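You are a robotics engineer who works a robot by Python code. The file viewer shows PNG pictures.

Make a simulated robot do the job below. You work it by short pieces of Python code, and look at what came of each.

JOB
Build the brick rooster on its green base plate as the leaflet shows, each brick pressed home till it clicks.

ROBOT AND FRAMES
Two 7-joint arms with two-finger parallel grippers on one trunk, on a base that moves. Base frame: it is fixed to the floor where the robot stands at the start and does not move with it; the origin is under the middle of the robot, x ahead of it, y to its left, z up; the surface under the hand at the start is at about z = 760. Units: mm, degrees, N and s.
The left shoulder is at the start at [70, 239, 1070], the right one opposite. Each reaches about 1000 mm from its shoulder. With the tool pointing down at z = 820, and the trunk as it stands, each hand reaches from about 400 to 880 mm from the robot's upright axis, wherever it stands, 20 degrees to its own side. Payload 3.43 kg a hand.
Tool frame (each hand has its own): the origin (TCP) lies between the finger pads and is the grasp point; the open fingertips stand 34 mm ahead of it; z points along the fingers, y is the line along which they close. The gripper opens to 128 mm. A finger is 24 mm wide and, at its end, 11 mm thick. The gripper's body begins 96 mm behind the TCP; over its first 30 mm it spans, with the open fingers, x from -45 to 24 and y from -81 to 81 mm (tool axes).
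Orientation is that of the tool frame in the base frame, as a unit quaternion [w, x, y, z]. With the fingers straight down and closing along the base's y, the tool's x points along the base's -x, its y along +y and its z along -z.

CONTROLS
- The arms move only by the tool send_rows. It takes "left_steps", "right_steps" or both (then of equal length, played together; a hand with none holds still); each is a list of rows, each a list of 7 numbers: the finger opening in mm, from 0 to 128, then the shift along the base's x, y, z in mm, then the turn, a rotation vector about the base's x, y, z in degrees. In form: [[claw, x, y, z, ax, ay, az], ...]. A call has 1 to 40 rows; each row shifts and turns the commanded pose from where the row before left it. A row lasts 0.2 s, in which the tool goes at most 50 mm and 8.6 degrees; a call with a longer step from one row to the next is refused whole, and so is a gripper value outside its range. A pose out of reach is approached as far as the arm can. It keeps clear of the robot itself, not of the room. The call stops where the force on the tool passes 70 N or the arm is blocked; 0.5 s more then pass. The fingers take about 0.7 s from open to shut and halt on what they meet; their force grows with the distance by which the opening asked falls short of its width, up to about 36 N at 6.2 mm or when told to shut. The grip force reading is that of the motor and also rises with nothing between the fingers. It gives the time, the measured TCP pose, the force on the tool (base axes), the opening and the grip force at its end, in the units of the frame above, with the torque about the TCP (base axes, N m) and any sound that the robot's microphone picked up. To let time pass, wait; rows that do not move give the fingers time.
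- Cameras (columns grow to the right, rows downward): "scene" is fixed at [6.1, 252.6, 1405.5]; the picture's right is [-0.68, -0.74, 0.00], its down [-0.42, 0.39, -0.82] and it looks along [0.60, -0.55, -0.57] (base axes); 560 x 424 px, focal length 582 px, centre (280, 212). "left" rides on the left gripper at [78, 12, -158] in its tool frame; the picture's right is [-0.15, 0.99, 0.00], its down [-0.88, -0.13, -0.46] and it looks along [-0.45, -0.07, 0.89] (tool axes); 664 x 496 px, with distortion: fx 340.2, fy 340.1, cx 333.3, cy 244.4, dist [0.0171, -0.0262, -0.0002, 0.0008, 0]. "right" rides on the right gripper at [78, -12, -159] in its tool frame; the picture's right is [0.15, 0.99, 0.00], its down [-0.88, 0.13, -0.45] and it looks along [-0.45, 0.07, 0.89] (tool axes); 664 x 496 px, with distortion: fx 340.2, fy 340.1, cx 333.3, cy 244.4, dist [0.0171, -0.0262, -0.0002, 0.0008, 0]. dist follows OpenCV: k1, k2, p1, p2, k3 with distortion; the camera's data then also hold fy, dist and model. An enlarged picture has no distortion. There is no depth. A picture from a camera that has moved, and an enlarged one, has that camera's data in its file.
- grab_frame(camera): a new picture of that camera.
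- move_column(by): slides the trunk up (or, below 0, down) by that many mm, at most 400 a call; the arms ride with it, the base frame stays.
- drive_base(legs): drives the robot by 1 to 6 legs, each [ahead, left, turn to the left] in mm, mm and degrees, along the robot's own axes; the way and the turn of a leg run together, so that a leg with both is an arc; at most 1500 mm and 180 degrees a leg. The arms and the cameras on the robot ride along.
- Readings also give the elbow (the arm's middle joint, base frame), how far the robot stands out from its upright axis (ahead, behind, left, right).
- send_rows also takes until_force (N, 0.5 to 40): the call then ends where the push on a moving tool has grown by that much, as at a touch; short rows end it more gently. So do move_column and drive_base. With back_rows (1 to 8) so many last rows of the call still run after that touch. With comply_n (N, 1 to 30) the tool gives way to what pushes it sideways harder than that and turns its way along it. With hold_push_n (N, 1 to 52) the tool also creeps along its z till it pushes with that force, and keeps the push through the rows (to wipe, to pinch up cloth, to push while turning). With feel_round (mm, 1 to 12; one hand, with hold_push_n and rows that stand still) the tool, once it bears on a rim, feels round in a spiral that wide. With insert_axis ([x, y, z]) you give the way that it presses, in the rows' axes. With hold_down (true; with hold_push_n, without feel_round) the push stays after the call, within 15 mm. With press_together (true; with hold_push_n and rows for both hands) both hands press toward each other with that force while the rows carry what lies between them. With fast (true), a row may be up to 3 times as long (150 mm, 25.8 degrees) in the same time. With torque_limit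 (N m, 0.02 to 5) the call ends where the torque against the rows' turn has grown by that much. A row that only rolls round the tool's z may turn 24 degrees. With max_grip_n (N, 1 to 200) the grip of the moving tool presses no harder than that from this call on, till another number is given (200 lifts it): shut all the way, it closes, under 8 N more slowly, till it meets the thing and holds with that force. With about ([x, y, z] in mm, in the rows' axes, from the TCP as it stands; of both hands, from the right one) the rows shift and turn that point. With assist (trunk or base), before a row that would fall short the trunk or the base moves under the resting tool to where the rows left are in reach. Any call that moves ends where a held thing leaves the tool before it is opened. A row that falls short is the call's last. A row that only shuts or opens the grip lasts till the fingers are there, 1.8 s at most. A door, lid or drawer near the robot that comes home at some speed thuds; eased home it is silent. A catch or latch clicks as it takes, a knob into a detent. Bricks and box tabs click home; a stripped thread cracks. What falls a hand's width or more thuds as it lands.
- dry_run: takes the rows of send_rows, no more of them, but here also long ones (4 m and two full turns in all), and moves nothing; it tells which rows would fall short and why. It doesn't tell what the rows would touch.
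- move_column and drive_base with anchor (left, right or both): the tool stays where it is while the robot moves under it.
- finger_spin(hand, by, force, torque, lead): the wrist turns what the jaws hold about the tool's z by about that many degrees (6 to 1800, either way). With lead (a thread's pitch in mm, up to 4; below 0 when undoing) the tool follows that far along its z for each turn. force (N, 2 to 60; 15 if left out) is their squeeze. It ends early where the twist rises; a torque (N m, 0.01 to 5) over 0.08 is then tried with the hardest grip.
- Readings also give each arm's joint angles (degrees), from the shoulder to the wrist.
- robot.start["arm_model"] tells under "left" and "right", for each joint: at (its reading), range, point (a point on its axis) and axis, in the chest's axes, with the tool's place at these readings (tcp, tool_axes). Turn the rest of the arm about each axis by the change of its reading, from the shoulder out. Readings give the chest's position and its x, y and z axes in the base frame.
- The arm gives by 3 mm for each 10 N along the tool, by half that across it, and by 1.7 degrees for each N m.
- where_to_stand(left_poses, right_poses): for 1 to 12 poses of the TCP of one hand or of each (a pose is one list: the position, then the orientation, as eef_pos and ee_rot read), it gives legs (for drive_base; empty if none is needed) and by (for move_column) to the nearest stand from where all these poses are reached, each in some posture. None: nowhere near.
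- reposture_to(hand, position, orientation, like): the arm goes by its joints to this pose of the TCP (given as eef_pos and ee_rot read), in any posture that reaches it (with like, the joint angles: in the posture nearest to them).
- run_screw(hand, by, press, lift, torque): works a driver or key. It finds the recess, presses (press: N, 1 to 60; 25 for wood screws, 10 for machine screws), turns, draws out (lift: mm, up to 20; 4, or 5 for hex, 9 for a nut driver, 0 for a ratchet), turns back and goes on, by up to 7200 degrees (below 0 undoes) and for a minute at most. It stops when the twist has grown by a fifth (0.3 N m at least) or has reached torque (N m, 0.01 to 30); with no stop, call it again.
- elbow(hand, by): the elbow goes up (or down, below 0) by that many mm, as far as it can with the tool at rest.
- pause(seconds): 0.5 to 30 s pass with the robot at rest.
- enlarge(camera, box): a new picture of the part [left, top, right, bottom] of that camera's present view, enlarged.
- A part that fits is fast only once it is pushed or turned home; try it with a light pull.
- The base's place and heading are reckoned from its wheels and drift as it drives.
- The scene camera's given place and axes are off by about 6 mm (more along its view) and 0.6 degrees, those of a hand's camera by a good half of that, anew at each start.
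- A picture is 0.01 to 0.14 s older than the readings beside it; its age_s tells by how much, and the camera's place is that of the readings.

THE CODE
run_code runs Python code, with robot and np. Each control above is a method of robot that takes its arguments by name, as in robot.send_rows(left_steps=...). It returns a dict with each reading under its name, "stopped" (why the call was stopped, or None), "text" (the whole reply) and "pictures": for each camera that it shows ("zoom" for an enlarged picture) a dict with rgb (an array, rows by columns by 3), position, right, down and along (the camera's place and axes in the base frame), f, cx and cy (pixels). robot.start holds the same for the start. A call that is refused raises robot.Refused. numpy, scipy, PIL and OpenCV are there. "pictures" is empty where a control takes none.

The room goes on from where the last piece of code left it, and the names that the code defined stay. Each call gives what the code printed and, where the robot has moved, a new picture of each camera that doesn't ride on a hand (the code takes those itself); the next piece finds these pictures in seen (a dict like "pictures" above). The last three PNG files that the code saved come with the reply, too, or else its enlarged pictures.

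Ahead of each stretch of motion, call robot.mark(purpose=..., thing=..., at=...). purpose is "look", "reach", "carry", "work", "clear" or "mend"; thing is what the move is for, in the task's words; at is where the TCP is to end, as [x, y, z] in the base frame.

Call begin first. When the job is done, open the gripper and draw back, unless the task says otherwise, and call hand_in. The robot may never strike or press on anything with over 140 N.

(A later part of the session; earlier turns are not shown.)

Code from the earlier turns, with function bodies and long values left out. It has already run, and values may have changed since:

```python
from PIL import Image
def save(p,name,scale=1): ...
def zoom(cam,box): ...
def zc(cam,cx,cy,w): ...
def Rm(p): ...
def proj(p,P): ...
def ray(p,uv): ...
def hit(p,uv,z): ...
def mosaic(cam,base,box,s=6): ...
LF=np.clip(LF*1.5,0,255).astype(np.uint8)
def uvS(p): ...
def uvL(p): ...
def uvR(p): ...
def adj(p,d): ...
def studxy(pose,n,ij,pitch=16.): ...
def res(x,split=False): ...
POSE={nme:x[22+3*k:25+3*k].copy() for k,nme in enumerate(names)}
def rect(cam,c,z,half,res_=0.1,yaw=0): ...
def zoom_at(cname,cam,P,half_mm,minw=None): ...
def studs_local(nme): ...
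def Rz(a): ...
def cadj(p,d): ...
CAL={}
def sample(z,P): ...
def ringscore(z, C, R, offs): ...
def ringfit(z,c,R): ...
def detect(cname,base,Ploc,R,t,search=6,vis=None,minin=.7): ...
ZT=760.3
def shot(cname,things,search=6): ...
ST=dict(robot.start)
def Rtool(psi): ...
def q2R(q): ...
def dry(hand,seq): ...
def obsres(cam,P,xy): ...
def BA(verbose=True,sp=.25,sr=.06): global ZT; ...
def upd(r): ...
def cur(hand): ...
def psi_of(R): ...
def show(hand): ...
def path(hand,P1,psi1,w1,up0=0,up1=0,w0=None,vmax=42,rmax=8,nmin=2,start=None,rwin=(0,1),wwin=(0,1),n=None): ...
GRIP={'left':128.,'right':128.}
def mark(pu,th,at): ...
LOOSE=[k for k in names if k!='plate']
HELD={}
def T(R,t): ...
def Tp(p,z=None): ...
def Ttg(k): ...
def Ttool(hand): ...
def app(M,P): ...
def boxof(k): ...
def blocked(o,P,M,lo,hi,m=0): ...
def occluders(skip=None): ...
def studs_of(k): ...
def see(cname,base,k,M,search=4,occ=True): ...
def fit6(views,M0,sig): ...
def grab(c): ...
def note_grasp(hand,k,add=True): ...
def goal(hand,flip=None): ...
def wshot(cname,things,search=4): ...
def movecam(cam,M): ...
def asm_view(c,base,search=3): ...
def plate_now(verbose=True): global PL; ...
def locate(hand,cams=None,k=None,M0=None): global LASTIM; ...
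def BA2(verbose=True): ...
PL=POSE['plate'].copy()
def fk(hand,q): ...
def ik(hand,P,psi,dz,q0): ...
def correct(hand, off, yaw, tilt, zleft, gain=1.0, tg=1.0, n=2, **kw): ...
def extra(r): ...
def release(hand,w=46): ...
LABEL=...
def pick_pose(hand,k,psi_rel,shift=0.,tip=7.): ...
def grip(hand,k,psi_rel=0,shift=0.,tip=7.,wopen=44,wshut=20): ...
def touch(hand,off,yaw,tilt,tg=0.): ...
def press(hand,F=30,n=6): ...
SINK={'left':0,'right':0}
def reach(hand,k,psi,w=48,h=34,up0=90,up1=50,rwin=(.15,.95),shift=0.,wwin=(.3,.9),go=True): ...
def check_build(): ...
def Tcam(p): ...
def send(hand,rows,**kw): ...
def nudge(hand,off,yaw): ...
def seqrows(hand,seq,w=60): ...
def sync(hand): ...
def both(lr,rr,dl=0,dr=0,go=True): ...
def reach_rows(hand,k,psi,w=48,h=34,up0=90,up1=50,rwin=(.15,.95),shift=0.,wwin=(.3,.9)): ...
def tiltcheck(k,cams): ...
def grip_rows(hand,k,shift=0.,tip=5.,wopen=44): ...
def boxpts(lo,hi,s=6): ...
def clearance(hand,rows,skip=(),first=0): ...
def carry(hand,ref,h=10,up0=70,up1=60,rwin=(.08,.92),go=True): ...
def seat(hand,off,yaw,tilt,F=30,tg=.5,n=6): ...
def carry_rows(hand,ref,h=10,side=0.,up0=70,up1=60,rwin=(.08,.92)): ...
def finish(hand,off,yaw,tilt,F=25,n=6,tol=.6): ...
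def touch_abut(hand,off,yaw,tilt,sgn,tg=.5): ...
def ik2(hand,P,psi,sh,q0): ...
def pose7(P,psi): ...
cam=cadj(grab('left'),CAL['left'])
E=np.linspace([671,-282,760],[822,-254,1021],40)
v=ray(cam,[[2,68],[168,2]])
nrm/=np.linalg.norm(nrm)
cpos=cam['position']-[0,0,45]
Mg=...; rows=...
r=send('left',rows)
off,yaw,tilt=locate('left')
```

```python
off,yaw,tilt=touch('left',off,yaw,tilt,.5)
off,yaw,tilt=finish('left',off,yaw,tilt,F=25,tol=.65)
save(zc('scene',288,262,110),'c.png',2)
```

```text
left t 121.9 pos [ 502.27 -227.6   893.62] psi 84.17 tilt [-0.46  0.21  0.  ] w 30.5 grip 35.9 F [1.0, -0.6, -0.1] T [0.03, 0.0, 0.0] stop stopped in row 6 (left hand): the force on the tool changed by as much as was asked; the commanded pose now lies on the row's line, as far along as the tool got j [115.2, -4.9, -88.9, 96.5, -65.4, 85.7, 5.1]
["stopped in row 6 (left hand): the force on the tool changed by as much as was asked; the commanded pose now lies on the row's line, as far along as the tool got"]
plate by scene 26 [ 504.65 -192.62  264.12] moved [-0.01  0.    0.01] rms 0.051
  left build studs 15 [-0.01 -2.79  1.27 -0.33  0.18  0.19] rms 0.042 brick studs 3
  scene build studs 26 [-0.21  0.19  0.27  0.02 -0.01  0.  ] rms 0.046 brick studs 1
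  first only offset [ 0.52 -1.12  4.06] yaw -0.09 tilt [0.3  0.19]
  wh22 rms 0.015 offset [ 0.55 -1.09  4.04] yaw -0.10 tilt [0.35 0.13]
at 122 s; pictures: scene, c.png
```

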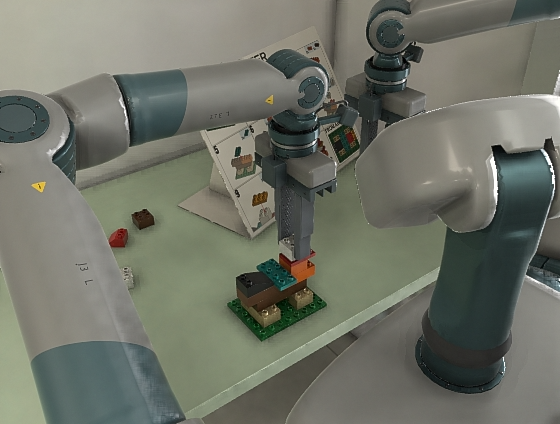

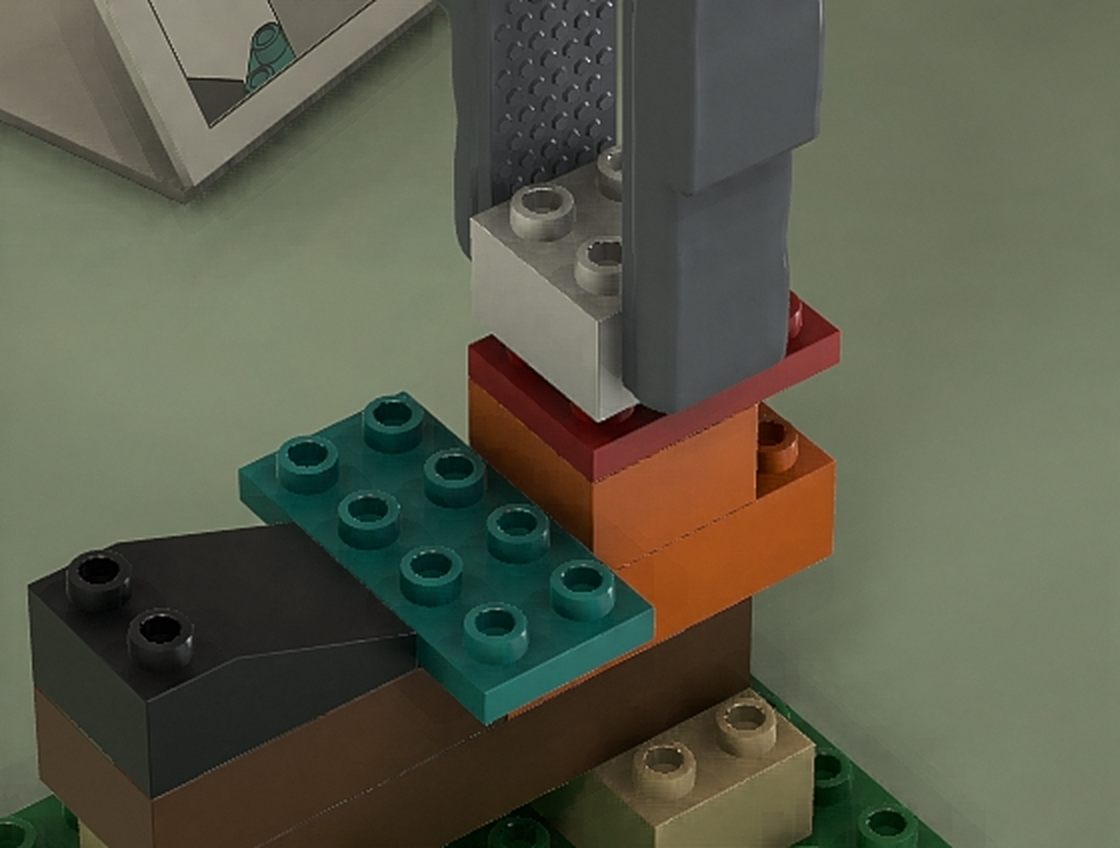

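```python
off,yaw,tilt=nudge('left',off,yaw)
off,yaw,tilt=finish('left',off,yaw,tilt,F=25,tol=.65)
save(zc('scene',288,262,110),'c.png',2)
```

```text
left t 123.5 pos [ 501.66 -225.84  891.4 ] psi 84.19 tilt [-0.48  0.21  0.  ] w 30.5 grip 35.6 F [-0.7, -0.1, 0.1] T [0.01, 0.0, 0.01] stop stopped in row 5 (left hand): the force on the tool changed by as much as was asked; the commanded pose now lies on the row's line, as far along as the tool got j [115.1, -4.8, -88.9, 96.8, -65.5, 85.5, 5.3]
["stopped in row 5 (left hand): the force on the tool changed by as much as was asked; the commanded pose now lies on the row's line, as far along as the tool got"]
plate by scene 26 [ 504.48 -193.05  264.23] moved [-0.17 -0.43  0.11] rms 0.046
  left build studs 13 [ 0.05 -2.08  0.1  -0.29  0.17  0.24] rms 0.032 brick studs 3
  scene build studs 26 [-0.3   0.28  0.39  0.   -0.03  0.01] rms 0.038 brick studs 1
  first only offset [-0.09  0.39  3.07] yaw -0.05 tilt [0.37 0.38]
  wh22 rms 0.033 offset [0.07 0.53 3.  ] yaw -0.09 tilt [0.6  0.05]
left t 124.8 pos [ 501.37 -224.57  888.73] psi 84.19 tilt [-0.46 -0.09 -0.  ] w 30.5 grip 35.8 F [-0.5, 2.1, 26.1] T [0.15, 0.06, 0.0] stop None j [114.7, -4.9, -89.2, 96.9, -66.0, 85.3, 5.4]
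['heard: click']
plate by scene 26 [ 504.46 -193.07  264.22] moved [-0.02 -0.02 -0.01] rms 0.044
  left build studs 13 [ 0.1  -0.63  0.69 -0.18  0.04  0.2 ] rms 0.033 brick studs 3
  scene build studs 26 [-0.24  0.22  0.31  0.02 -0.03  0.01] rms 0.039 brick studs 1
  first only offset [ 0.05  0.35 -0.15] yaw -0.18 tilt [ 0.21 -0.09]
  wh22 rms 0.016 offset [-0.02  0.36 -0.23] yaw -0.15 tilt [0.17 0.07]
CLICK True
at 125 s; pictures: scene, c.png
```

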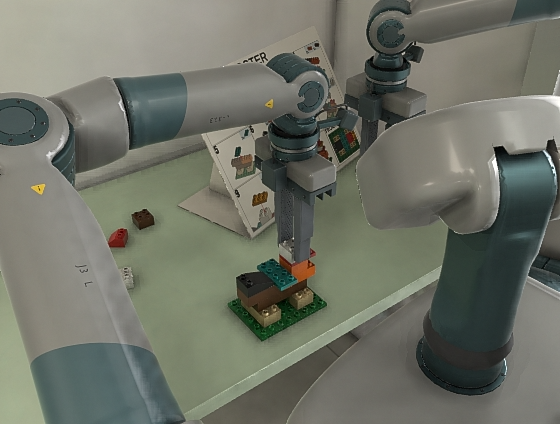

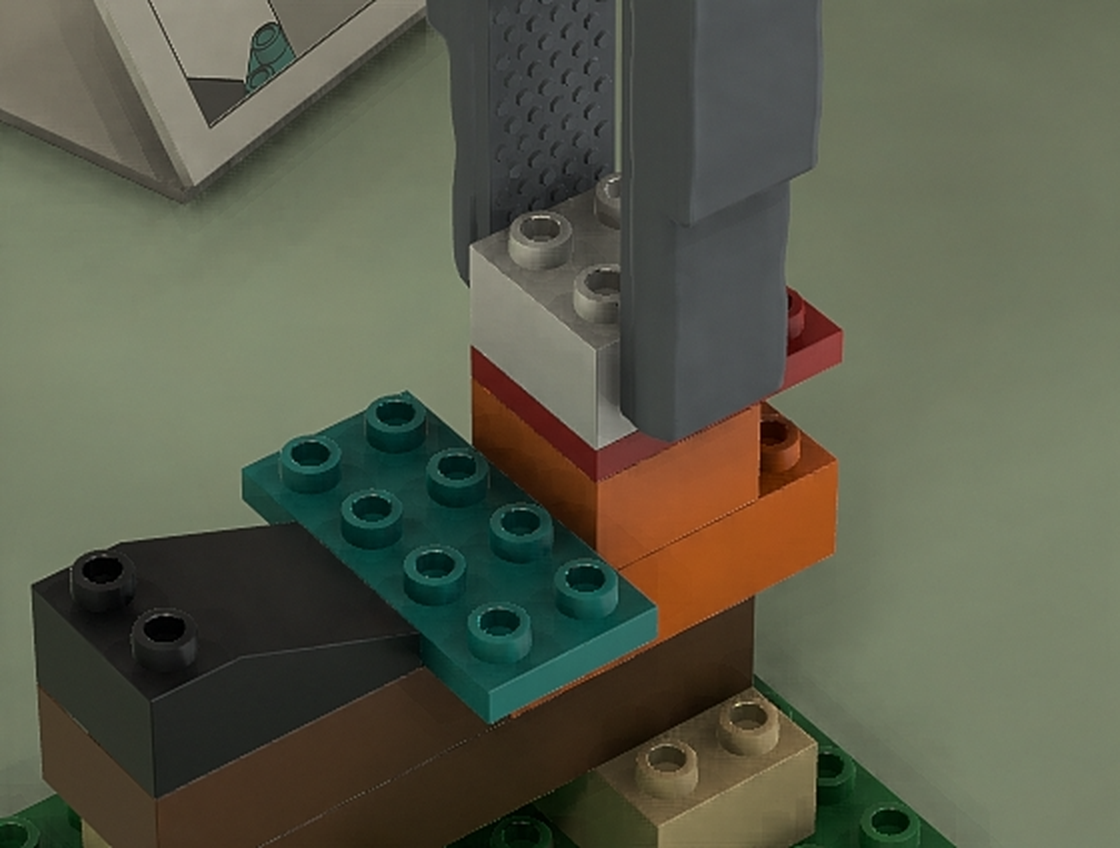

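```python
release('left',46); plate_now(); sync('right')
def lead(hand,P1,psi,w,dz=26,**kw):
    p,R=cur(hand); g=GRIP[hand]
    rows=[[g,0,0,SINK[hand]+dz*.35,0,0,0],[g,0,0,dz*.65,0,0,0]]
    rest=path(hand,P1,psi,w,start=(p+[0,0,dz],R),**kw); return rows+rest
c=app(Tp(POSE['reds']),[2,0,0])[0]
lr=lead('left',[c[0]+1,c[1],ZT+34+34],POSE['reds'][2]+180,48,up0=10,up1=70,rwin=(.1,.9)); cl=clearance('left',lr+[[46,0,0,-31,0,0,0]])
rr,Mg,c=carry_rows('right',84,h=11,up0=20,up1=50)
print(len(lr),len(rr),c)
mark('carry',LABEL['yellow'],Mg[:3,3])
if c>=3 and min(cl)[0]>=2 and both(lr,rr,dr=max(5,len(lr)-len(rr))):
    print(ST['right_elbow'],ST['stands out'])
    check_build(); off,yaw,tilt=locate('right')
    save(grab('left'),'a.png'); save(grab('right'),'b.png'); save(zc('scene',288,258,110),'c.png',2)
```

```text
left t 126.3 pos [ 502.5  -224.96  888.56] psi 84.12 tilt [-0.37  0.15  0.  ] w 46.2 grip 0.1 F [-0.3, 0.5, 1.6] T [0.0, 0.0, 0.0] stop None j [114.8, -4.9, -89.1, 96.9, -65.8, 85.5, 5.4]
[]
plate by scene 29 [ 504.5  -193.06  264.18] moved [ 0.04  0.01 -0.04] rms 0.061
clear [(6, 'or22'), (6, 'wh22'), (9, 'wh22'), (9, 'wh22'), (8, 'wh22'), (12, 'wh22'), (49, 'teal'), (72, 'teal'), (105, 'teal'), (87, 'wh24'), (70, 'reds'), (50, 'reds'), (33, 'reds'), (18, 'reds'), (13, 'reds'), (6, 'reds')]
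clear [(164, 'redp'), (139, 'redp'), (106, 'redp'), (76, 'redp'), (47, 'wh22'), (30, 'wh22'), (15, 'wh22'), (5, 'wh22')]
15 8 5
15 every row is in reach
[]
left t 130.1 pos [829.99 -92.92 828.84] psi 47.04 tilt [ 0.14 -0.02 -0.  ] w 48.2 grip 0.1 F [-0.1, 0.3, 0.2] T [0.03, -0.04, -0.02] stop None j [100.3, -2.6, -92.9, 43.8, -80.6, 94.9, -86.4]
right t 130.1 pos [ 498.44 -224.73  912.42] psi 84.34 tilt [ 0.24 -0.18  0.  ] w 30.8 grip 36.4 F [0.5, 0.7, 0.5] T [0.02, -0.01, -0.01] stop None j [-38.2, 142.5, 61.5, 128.0, 125.9, -73.4, -9.5]
[381.7, -535.1, 1227.8] [812.0, 299.0, 301.0, 561.0]
plate by scene 26 [ 504.49 -193.08  264.17] moved [-0.01 -0.02 -0.01] rms 0.047
   tanA 2 height error -0.03
   tanB 2 height error -0.03
   teal 5 height error 0.06
   black 2 height error 0.04
  right build studs 10 [-1.63 -0.9   0.56  0.14  0.06  0.03] rms 0.036 brick studs 6
  scene build studs 26 [-0.27  0.26  0.35  0.01 -0.    0.01] rms 0.037 brick studs 1
  first only offset [-0.33  1.68 10.52] yaw -0.02 tilt [ 0.9  -0.44]
  yellow rms 0.112 offset [-0.38  1.24 11.31] yaw 0.05 tilt [ 0.24 -0.21]
at 130 s; pictures: scene, a.png, b.png, c.png
```

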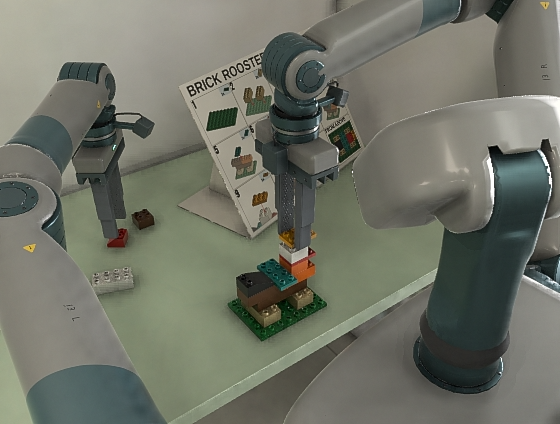

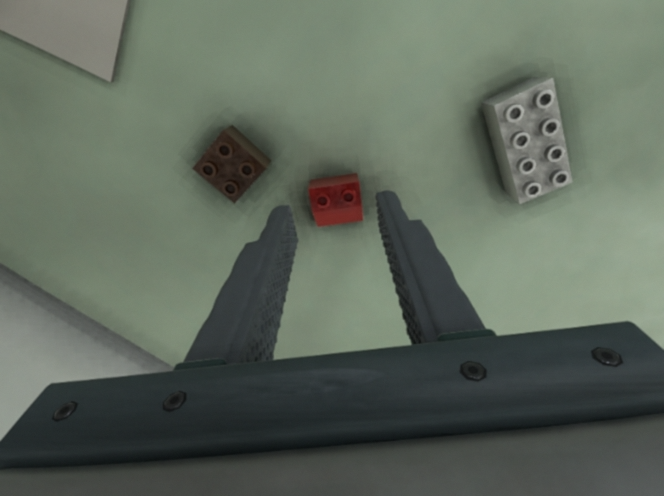

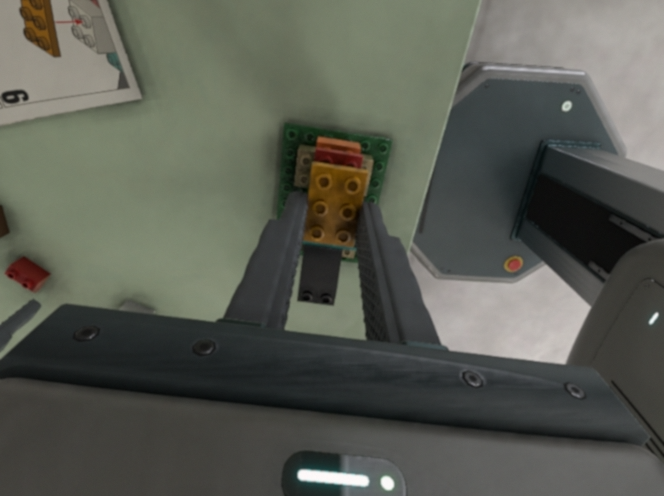

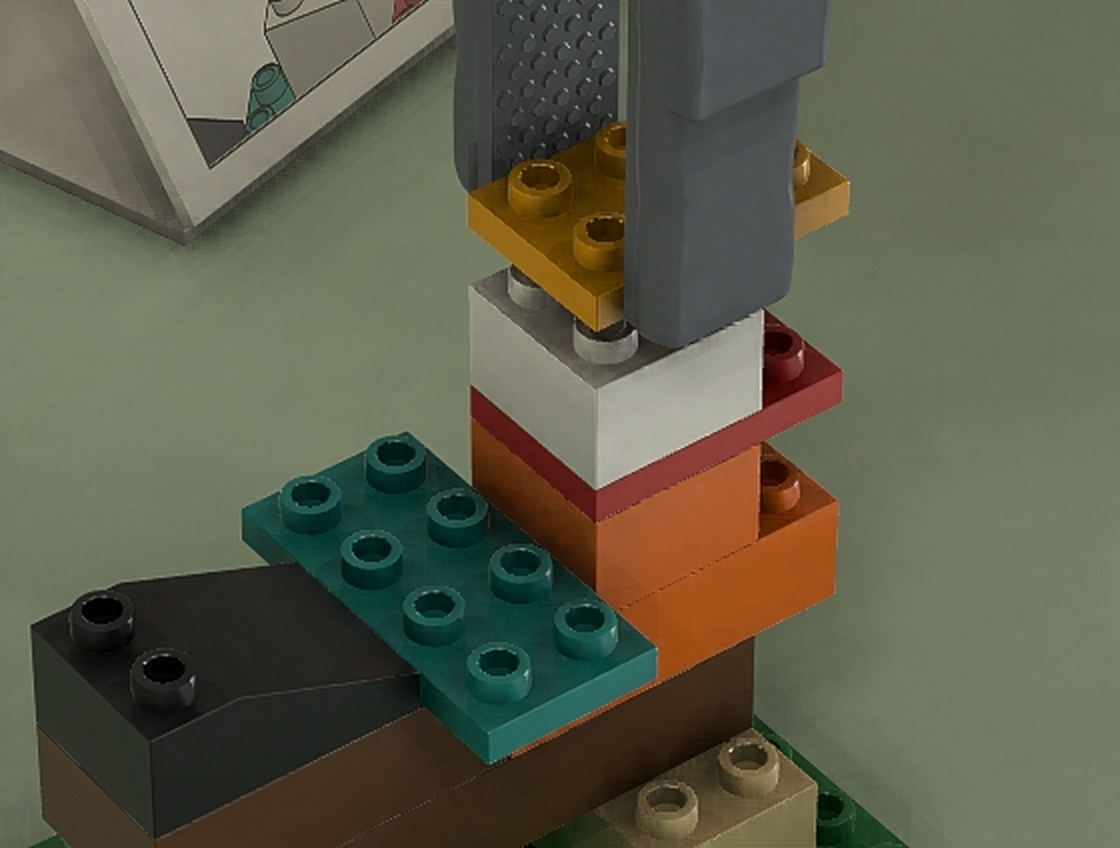

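```python
off,yaw,tilt=touch('right',off-[0,.25,0],yaw,tilt,0.)
off,yaw,tilt=finish('right',off,yaw,tilt,F=25,tol=.65)
save(zc('scene',288,258,110),'c.png',2)
```

```text
right t 131.8 pos [ 500.4  -226.52  906.28] psi 84.38 tilt [ 0.14 -0.11  0.  ] w 30.8 grip 36.2 F [0.0, 0.3, 1.2] T [0.02, -0.02, 0.0] stop stopped in row 5 (right hand): the force on the tool changed by as much as was asked; the commanded pose now lies on the row's line, as far along as the tool got j [-38.7, 142.4, 60.9, 128.4, 125.0, -72.7, -9.4]
["stopped in row 5 (right hand): the force on the tool changed by as much as was asked; the commanded pose now lies on the row's line, as far along as the tool got"]
plate by scene 26 [ 504.67 -193.16  264.27] moved [ 0.18 -0.09  0.1 ] rms 0.042
  right build studs 10 [-0.8  -1.31  1.5   0.23  0.1   0.07] rms 0.039 brick studs 6
  scene build studs 26 [-0.25  0.23  0.32  0.03  0.    0.02] rms 0.039 brick studs 1
  first only offset [0.45 0.4  3.57] yaw -0.14 tilt [ 0.62 -0.45]
  yellow rms 0.136 offset [ 0.41 -0.11  4.51] yaw -0.07 tilt [-0.12 -0.25]
at 132 s; pictures: scene, c.png
```

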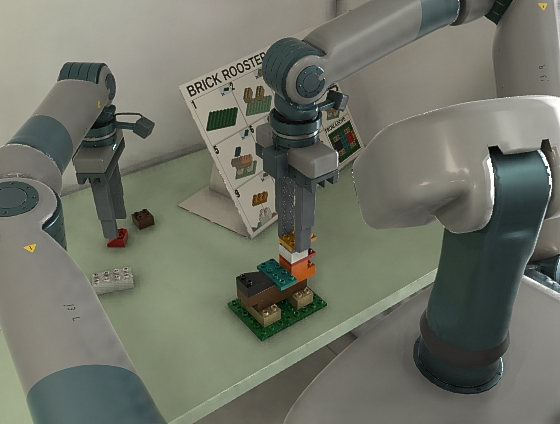

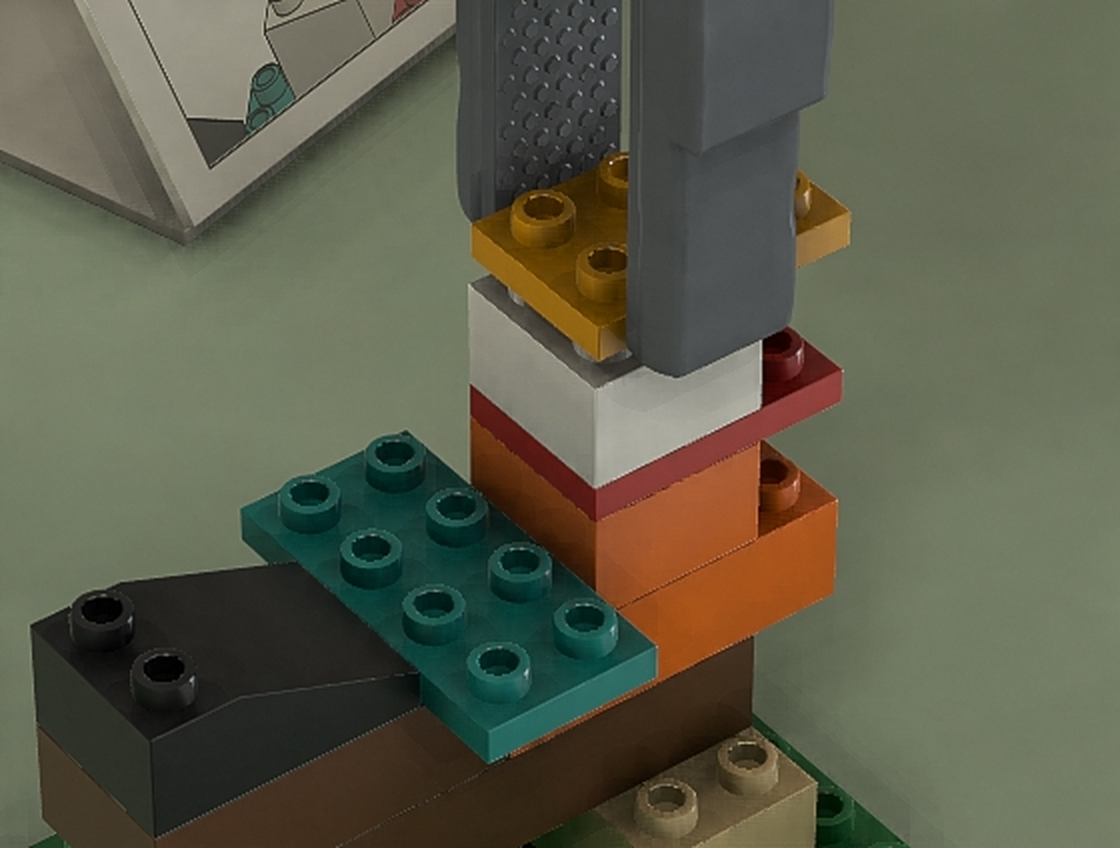

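```python
off,yaw,tilt=nudge('right',np.array([.42,-.6,4.5]),yaw)
off,yaw,tilt=finish('right',off,yaw,tilt,F=25,tol=.7)
save(zc('scene',288,258,110),'c.png',2)
```

```text
right t 133.4 pos [ 500.91 -224.38  904.24] psi 84.25 tilt [ 0.11 -0.12  0.  ] w 30.8 grip 36.1 F [0.0, 0.4, 0.1] T [0.0, -0.02, -0.02] stop stopped in row 5 (right hand): the force on the tool changed by as much as was asked; the commanded pose now lies on the row's line, as far along as the tool got j [-38.7, 142.6, 60.8, 128.4, 124.9, -72.5, -9.3]
["stopped in row 5 (right hand): the force on the tool changed by as much as was asked; the commanded pose now lies on the row's line, as far along as the tool got"]
plate by scene 26 [ 505.39 -193.24  264.44] moved [ 0.72 -0.08  0.17] rms 0.047
  right build studs 10 [-0.74 -0.07  0.32  0.02  0.13 -0.1 ] rms 0.038 brick studs 6
  scene build studs 26 [-0.18  0.17  0.22 -0.01 -0.01 -0.02] rms 0.038 brick studs 1
  first only offset [0.02 1.08 2.62] yaw -0.27 tilt [ 0.85 -0.46]
  yellow rms 0.105 offset [-0.02  0.63  3.45] yaw -0.20 tilt [ 0.17 -0.24]
right t 134.7 pos [ 499.54 -225.02  901.17] psi 84.25 tilt [-0.15 -0.31 -0.  ] w 30.8 grip 36.5 F [1.3, -4.0, 25.4] T [-0.28, 0.16, -0.01] stop None j [-38.9, 143.0, 60.3, 128.6, 124.3, -72.1, -9.0]
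['heard: click']
plate by scene 26 [ 505.35 -193.21  264.41] moved [-0.04  0.04 -0.04] rms 0.042
  right build studs 10 [-1.73 -0.72  0.54  0.18  0.03 -0.05] rms 0.042 brick studs 6
  scene build studs 26 [-0.07  0.05  0.08 -0.01 -0.04  0.  ] rms 0.039 brick studs 1
  first only offset [-0.01  1.13 -0.61] yaw -0.29 tilt [ 0.41 -0.58]
  yellow rms 0.102 offset [-0.06  0.7   0.18] yaw -0.23 tilt [-0.24 -0.36]
CLICK True
at 135 s; pictures: scene, c.png
```

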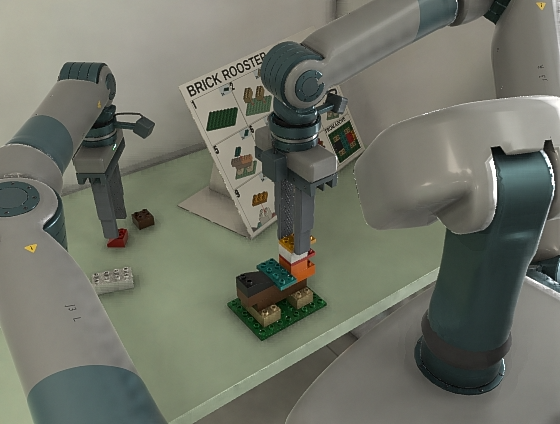

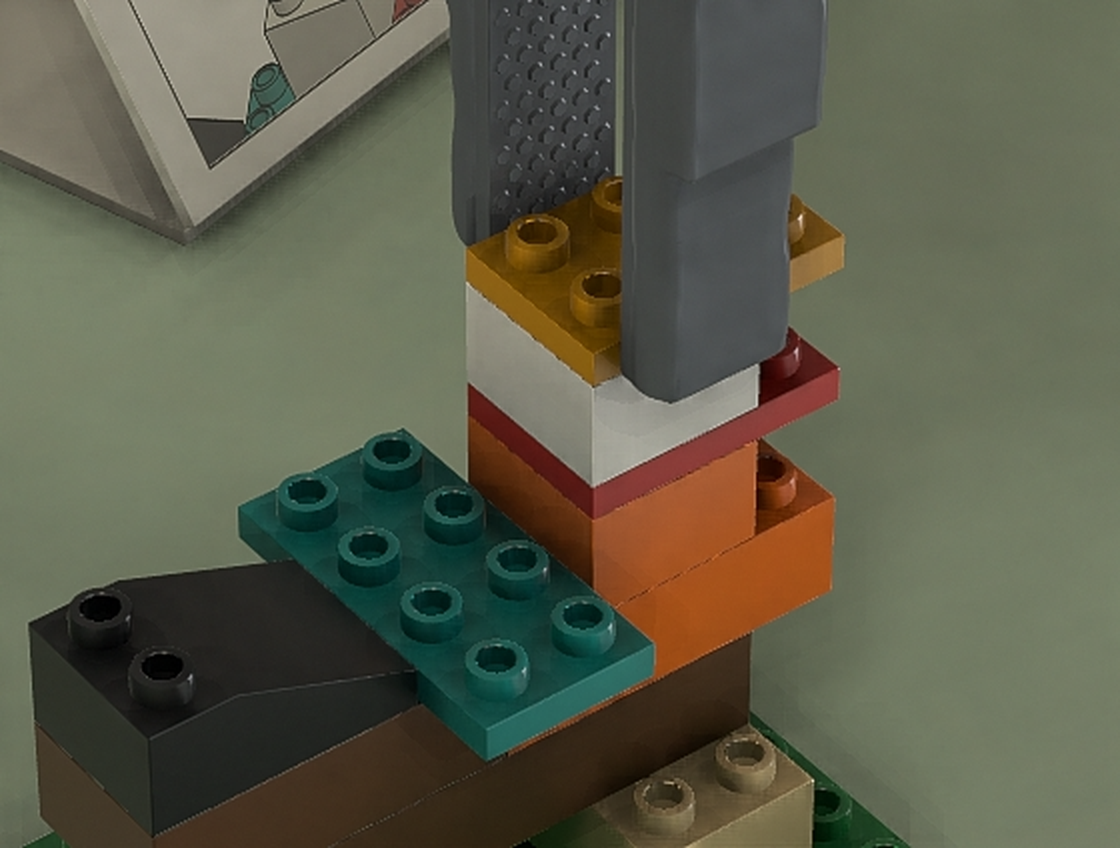

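```python
release('right',46); plate_now(); sync('left')
rr=lead('right',[600,-420,985],84,60,dz=24,up0=30,up1=0,wwin=(.3,1)); cl=clearance('right',rr)
lr=grip_rows('left','reds',1.5,3.); clearance('left',lr)
lr=lr+[[44,0,0,0,0,0,0]]*2+[[20,0,0,0,0,0,0]]*3
mark('reach',LABEL['reds'],[*POSE['reds'][:2],ZT+37])
if min(cl)[0]>=3 and both(lr,rr,dl=max(0,len(rr)-len(lr))):
    print(ST['right_elbow'],ST['stands out'])
    check_build(); im=note_grasp('left','reds'); Image.fromarray(im).save('a.png')
    rows,Mg,c=carry_rows('left',84,h=11,up0=120,up1=50); print(len(rows),c,robot.dry_run(left_steps=rows+[[20,0,0,-25,0,0,0]])['text'])
    print((cur('left')[0]+np.cumsum(np.array(rows)[:,1:4],0)).round())
    save(zc('scene',288,262,110),'c.png',2)
```

```text
right t 136.2 pos [ 500.12 -225.31  902.04] psi 84.30 tilt [-0.18 -0.11 -0.  ] w 45.6 grip 0.0 F [0.2, 0.0, -0.4] T [-0.01, -0.01, 0.0] stop None j [-38.7, 142.9, 60.2, 128.6, 124.7, -72.1, -9.1]
[]
plate by scene 29 [ 505.42 -193.4   264.3 ] moved [ 0.07 -0.19 -0.1 ] rms 0.063
clear [(5, 'wh22'), (5, 'yellow'), (16, 'yellow'), (25, 'yellow'), (37, 'yellow'), (52, 'yellow'), (77, 'yellow'), (109, 'yellow'), (141, 'yellow'), (162, 'yellow')]
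pick reds 2 [ 1.79 -1.98  0.26 -0.03 -0.03  0.1 ] 0.014
clear [(4, 'reds'), (3, 'reds')]
10 every row is in reach
[]
left t 139.0 pos [827.37 -91.21 797.4 ] psi 47.00 tilt [ 0.05 -0.14  0.  ] w 30.6 grip 36.6 F [0.1, -0.7, -0.3] T [-0.02, -0.01, 0.0] stop None j [98.1, -1.4, -93.6, 47.0, -81.7, 92.3, -84.6]
right t 139.0 pos [ 600.22 -420.96  983.2 ] psi 83.87 tilt [ 0.43  0.06 -0.  ] w 59.6 grip 0.1 F [-0.2, 0.4, 0.1] T [0.04, -0.01, 0.0] stop None j [-35.9, 127.3, 55.9, 102.2, 121.6, -95.3, -42.5]
[328.6, -616.4, 1172.8] [810.0, 299.0, 299.0, 652.0]
plate by scene 32 [ 505.41 -193.39  264.3 ] moved [-0.01  0.01 -0.01] rms 0.062
   tanA 2 height error 0.01
   tanB 2 height error 0.02
   teal 5 height error 0.06
   black 2 height error 0.0
   yellow 6 height error -0.14
grasp reds 2 [ 1.28  0.39 -0.05  0.01  0.01  0.3 ] 0.04
 free [ 1.62  0.66 -1.04  0.14  0.15  0.38]
 in tool [-2.28 -0.08 37.05]
clear [(21, 'br22'), (21, 'br22'), (22, 'br22'), (42, 'br22'), (71, 'br22'), (89, 'wh24'), (110, 'wh24'), (103, 'teal'), (74, 'yellow'), (41, 'yellow'), (28, 'yellow'), (24, 'yellow'), (12, 'yellow'), (6, 'yellow')]
14 6 every row is in reach
[[ 827.  -91.  803.]
 [ 826.  -92.  821.]
 [ 816.  -96.  847.]
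 [ 789. -107.  874.]
 [ 757. -121.  894.]
 [ 722. -135.  909.]
 [ 686. -150.  921.]
 [ 650. -166.  931.]
 [ 613. -181.  938.]
 [ 576. -197.  944.]
 [ 539. -212.  945.]
 [ 513. -223.  941.]
 [ 502. -227.  929.]
 [ 502. -228.  924.]]
at 139 s; pictures: scene, a.png, c.png
```

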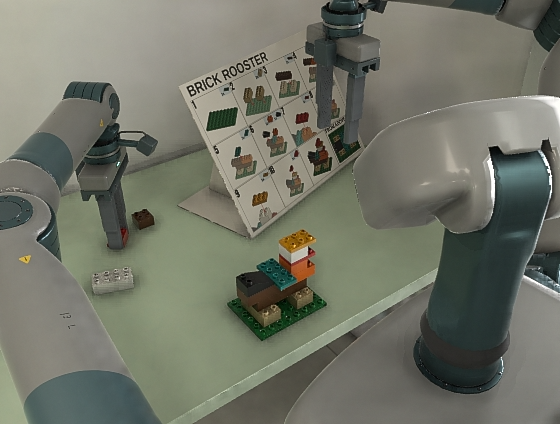

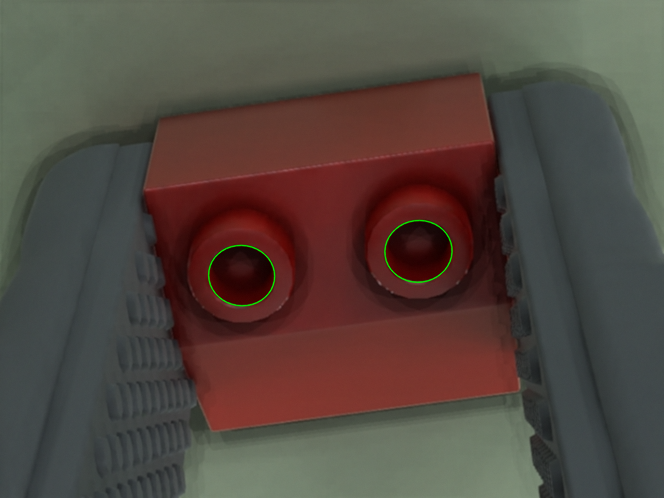

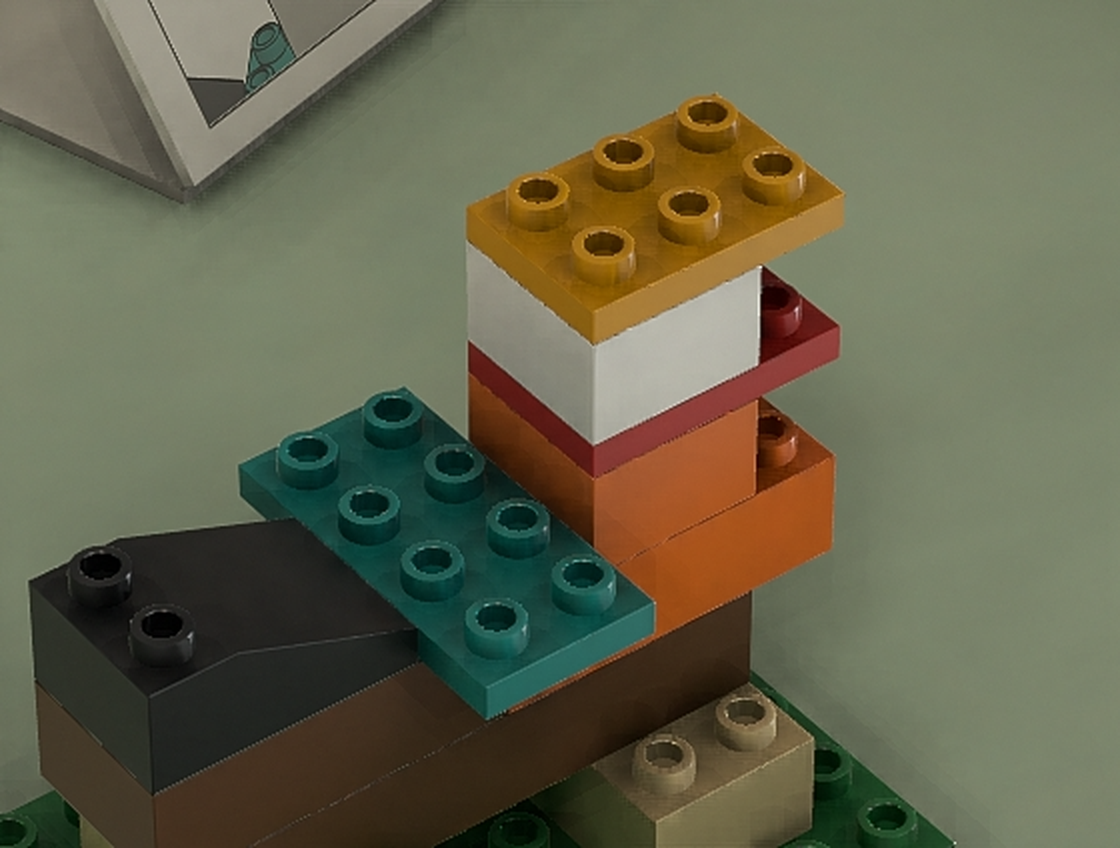

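```python
mark('carry',LABEL['reds'],Mg[:3,3]); r=send('left',rows); extra(r)
plate_now(); off,yaw,tilt=locate('left')
save(grab('left'),'a.png'); save(zc('scene',290,252,110),'b.png',2)
```

```text
left t 142.2 pos [ 500.81 -226.1   923.31] psi 84.07 tilt [-0.05  0.07  0.  ] w 30.6 grip 36.0 F [0.5, -0.1, -0.3] T [0.02, -0.01, -0.02] stop None j [116.4, -5.0, -85.6, 94.4, -64.1, 89.6, 4.5]
[]
plate by scene 26 [ 505.42 -193.4   264.3 ] moved [ 0.01 -0.01  0.  ] rms 0.047
  left build studs 17 [-0.89 -1.32 -0.46 -0.21  0.2   0.19] rms 0.047 brick studs 2
  scene build studs 26 [-0.22  0.2   0.28 -0.   -0.02  0.01] rms 0.042 brick studs 0
  reds rms 0.006 offset [-0.6   2.68  9.97] yaw -0.20 tilt [-0.17  0.22]
at 142 s; pictures: scene, a.png, b.png
```

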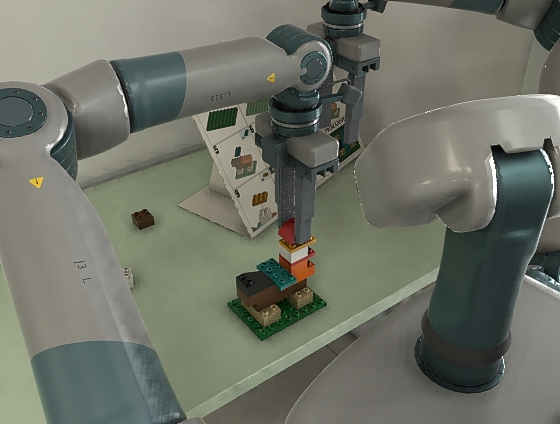

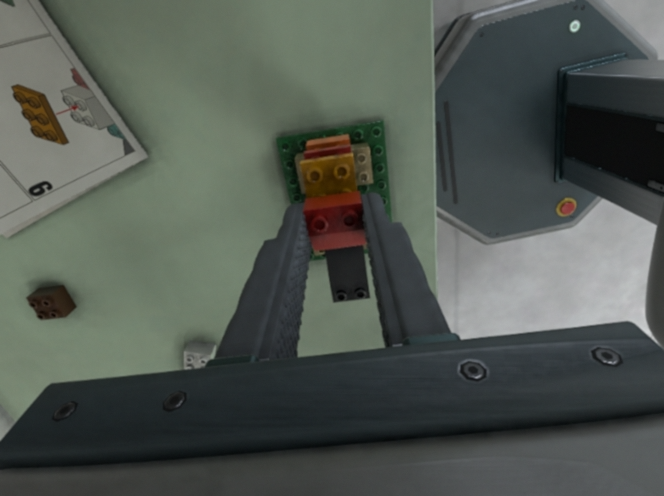

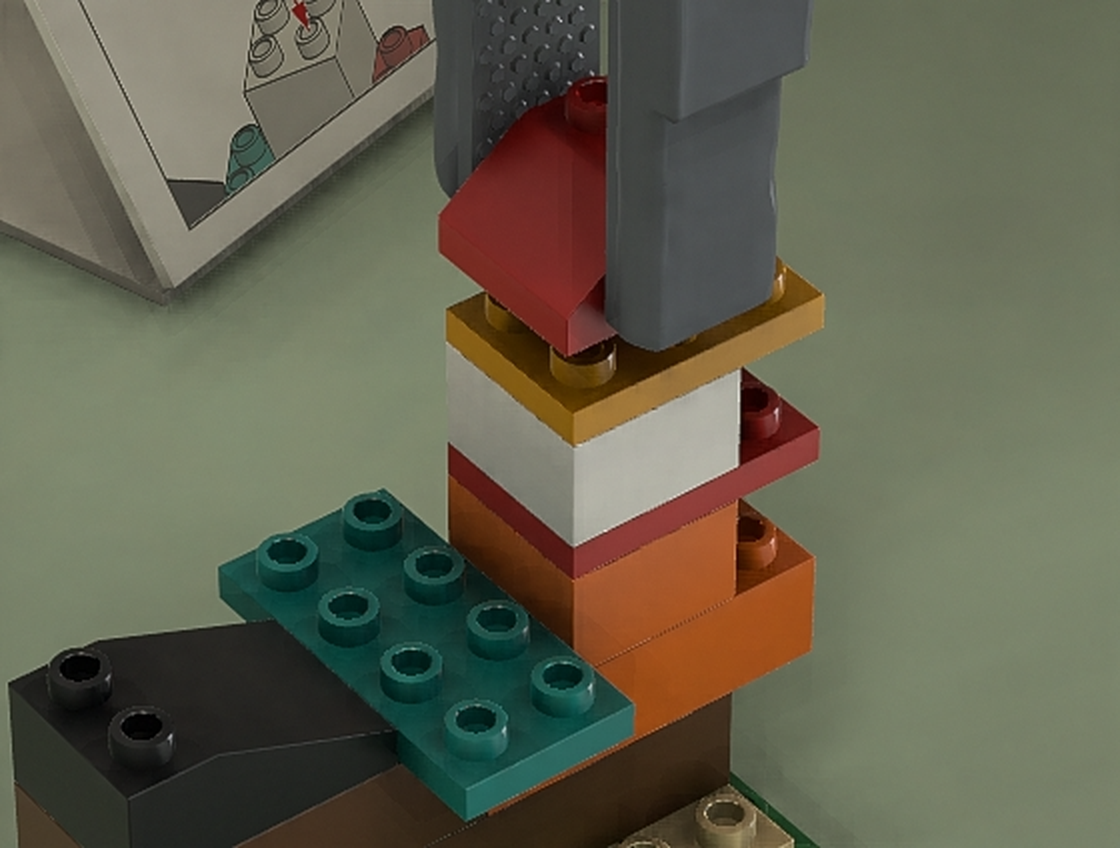

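```python
zs=cadj(zc('scene',290,252,110),CAL['scene'])
def corner_fit(px_red,px_yel):
    Mt=Tp(PL)@Ttg('reds'); Cl=np.array([[-15.9,-15.9,0],[-15.9,15.9,0]]); ref=proj(zs,app(Mt,Cl))
    uv=np.array(px_red)/2+(ref-np.array(px_yel)/2); print('ref',(ref*2).round(1))
    xy=np.c_[(uv[:,0]-zs['cx'])/zs['f'],(uv[:,1]-zs['cy'])/zs['f']]
    base=grab('left'); cam=cadj(base,CAL['left']); P,x2,_=asm_view('left',base); M,d,e=fit6([(cam,P,x2)],Tp(PL),[3,3,2,.5,.5,1])
    M0=Ttool('left')@HELD['left'][1]; Pl,xb,im=see('left',base,'reds',M0,4,occ=False)
    M,d,e=fit6([(movecam(cam,Tp(PL)@np.linalg.inv(M)),Pl,xb),(zs,Cl,xy)],M0,[3,3,3,.4,.4,1])
    o=M[:3,3]-Mt[:3,3]; print('offset',o.round(2),d.round(2),e.round(3)); return o
off=corner_fit([[567,356],[440,249]],[[575,416],[447,310]])
off,yaw,tilt=touch('left',off,yaw*.5,tilt,0.)
save(zc('scene',290,252,110),'b.png',2)
```

```text
ref [[574.1 415.6]
 [444.6 310. ]]
offset [-0.58  1.85 12.33] [ 0.53  0.39  1.71  0.38 -0.4  -0.56] 0.069
left t 144.0 pos [ 503.83 -229.21  917.27] psi 83.94 tilt [-0.22 -0.17 -0.  ] w 30.6 grip 35.9 F [0.2, -0.1, 0.5] T [-0.02, -0.03, 0.0] stop stopped in row 6 (left hand): the force on the tool changed by as much as was asked; the commanded pose now lies on the row's line, as far along as the tool got j [115.8, -5.4, -86.1, 94.6, -64.8, 89.0, 4.8]
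["stopped in row 6 (left hand): the force on the tool changed by as much as was asked; the commanded pose now lies on the row's line, as far along as the tool got"]
plate by scene 26 [ 505.04 -193.97  264.1 ] moved [-0.38 -0.57 -0.2 ] rms 0.042
  left build studs 14 [ 2.44 -2.18  2.07 -0.35 -0.02  0.08] rms 0.044 brick studs 2
  scene build studs 26 [-0.23  0.21  0.31  0.   -0.    0.01] rms 0.034 brick studs 0
  reds rms 0.021 offset [0.12 0.52 1.76] yaw -0.07 tilt [-0.33  0.09]
at 144 s; pictures: scene, b.png
```

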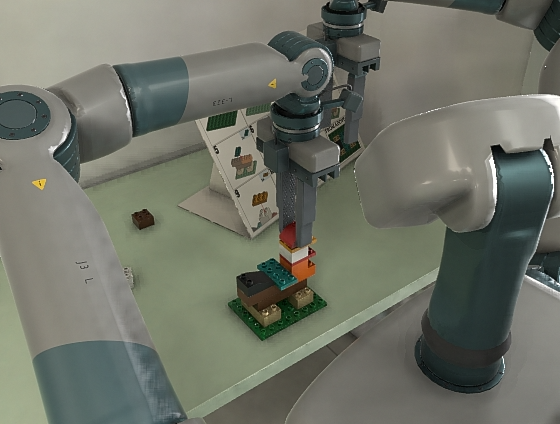

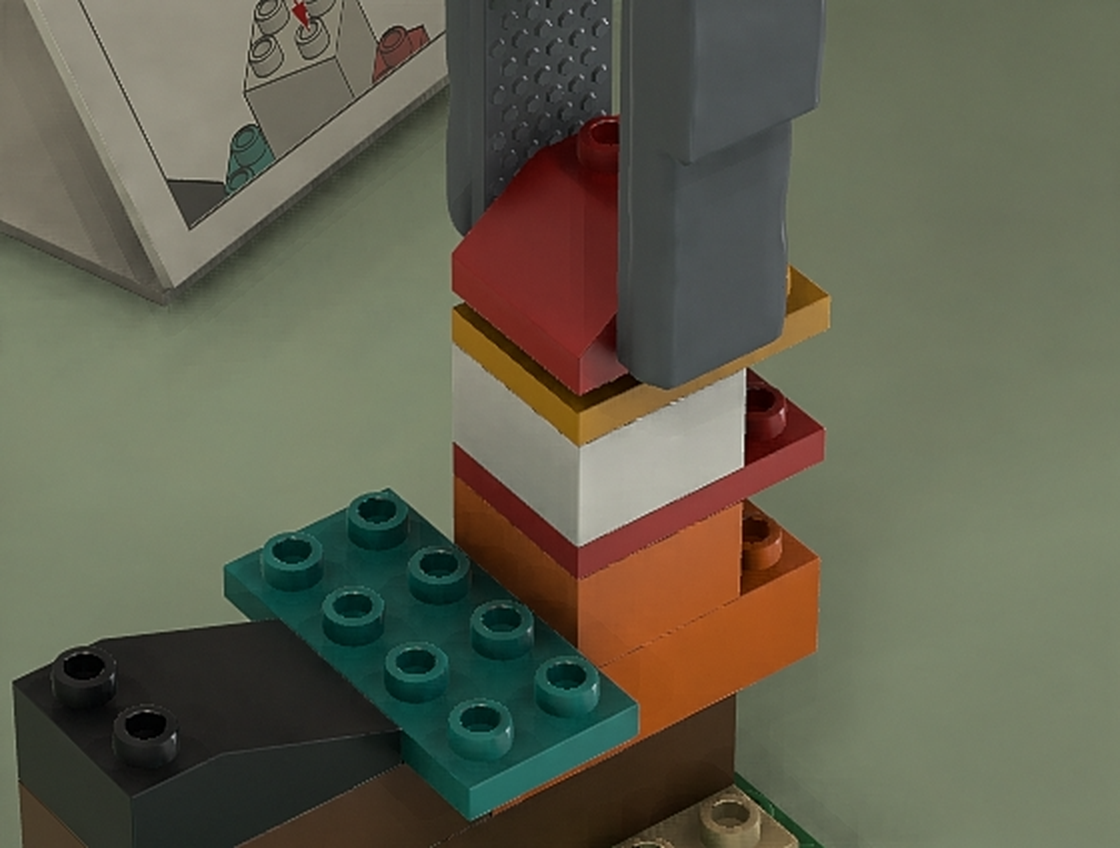

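```python
(off,yaw,tilt),ck=press('left',25); print('CLICK',ck)
save(zc('scene',290,252,110),'b.png',2)
```

```text
left t 145.3 pos [ 500.46 -228.35  912.8 ] psi 83.99 tilt [-0.17 -0.34 -0.  ] w 30.6 grip 35.9 F [1.0, 1.9, 25.6] T [0.19, -0.04, -0.03] stop None j [115.4, -5.4, -86.4, 94.8, -65.3, 88.7, 5.0]
['heard: click']
plate by scene 26 [ 504.58 -193.62  264.05] moved [-0.46  0.35 -0.05] rms 0.043
  left build studs 14 [-0.4  -1.37  0.83 -0.18 -0.    0.12] rms 0.040 brick studs 2
  scene build studs 25 [-0.19  0.18  0.27  0.02 -0.04  0.03] rms 0.035 brick studs 0
  reds rms 0.015 offset [ 0.21  0.73 -1.84] yaw -0.04 tilt [-0.28 -0.12]
CLICK True
at 145 s; pictures: scene, b.png
```

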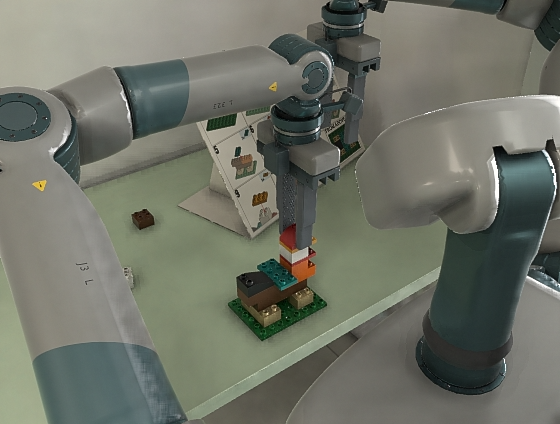

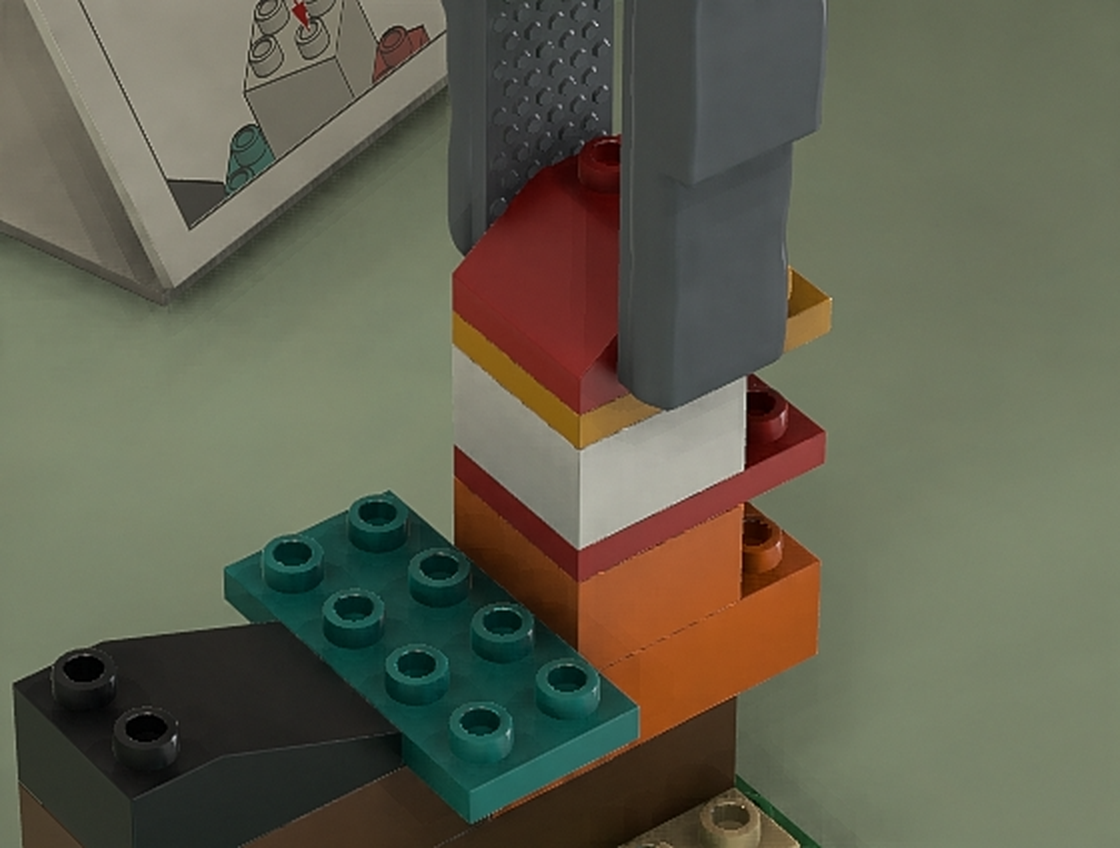

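```python
release('left',48)
tgt=[620,-40,1000]
lr=lead('left',tgt,84,80,dz=28,up0=25,up1=0,wwin=(.3,1)); cl=clearance('left',lr)
t=robot.dry_run(left_steps=lr)['text']; print(t)
if t.startswith('every') and min(cl)[0]>=3:
    mark('clear','finished rooster',tgt); r=send('left',lr); extra(r); SINK['left']=0
    check_build()
    base=grab('scene'); cam=cadj(base,CAL['scene'])
    for k in LOOSE:
        Pl,xy,im=see('scene',base,k,Tp(POSE[k]),5)
        if len(Pl): print('spare',k,len(Pl),fit6([(cam,Pl,xy)],Tp(POSE[k]),[9,9,.02,.02,.02,5])[1].round(1))
    save(zc('scene',282,277,180),'a.png',2); Image.fromarray(LF[970:1380,930:1790]).save('b.png'); save(grab('left'),'c.png')
```

```text
left t 146.7 pos [ 501.99 -228.47  912.71] psi 83.99 tilt [-0.07  0.01 -0.  ] w 47.6 grip 0.1 F [0.7, -0.3, -0.3] T [-0.01, 0.0, -0.02] stop None j [115.5, -5.4, -86.3, 94.8, -65.0, 88.9, 4.9]
[]
clear [(7, 'reds'), (7, 'reds'), (12, 'reds'), (20, 'reds'), (32, 'reds'), (58, 'reds'), (91, 'reds'), (112, 'black'), (131, 'black'), (146, 'black')]
every row is in reach
left t 149.2 pos [ 621.    -38.74 1000.21] psi 84.15 tilt [-0.01  0.25  0.  ] w 79.7 grip 0.1 F [-0.8, 0.6, 0.3] T [-0.01, 0.0, -0.03] stop None j [117.8, 16.8, -85.5, 90.9, -62.7, 101.3, -17.8]
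[]
plate by scene 28 [ 504.32 -193.53  264.01] moved [-0.26  0.09 -0.04] rms 0.052
   tanA 2 height error -0.05
   tanB 2 height error -0.04
   teal 5 height error 0.1
   black 2 height error -0.04
   reds 2 height error -0.19
spare wh24 8 [-0.  0.  0.  0. -0. -0.]
spare br22 1 [ 0.1 -0.   0.  -0.  -0.  -0. ]
at 149 s; pictures: scene, a.png, b.png, c.png
```

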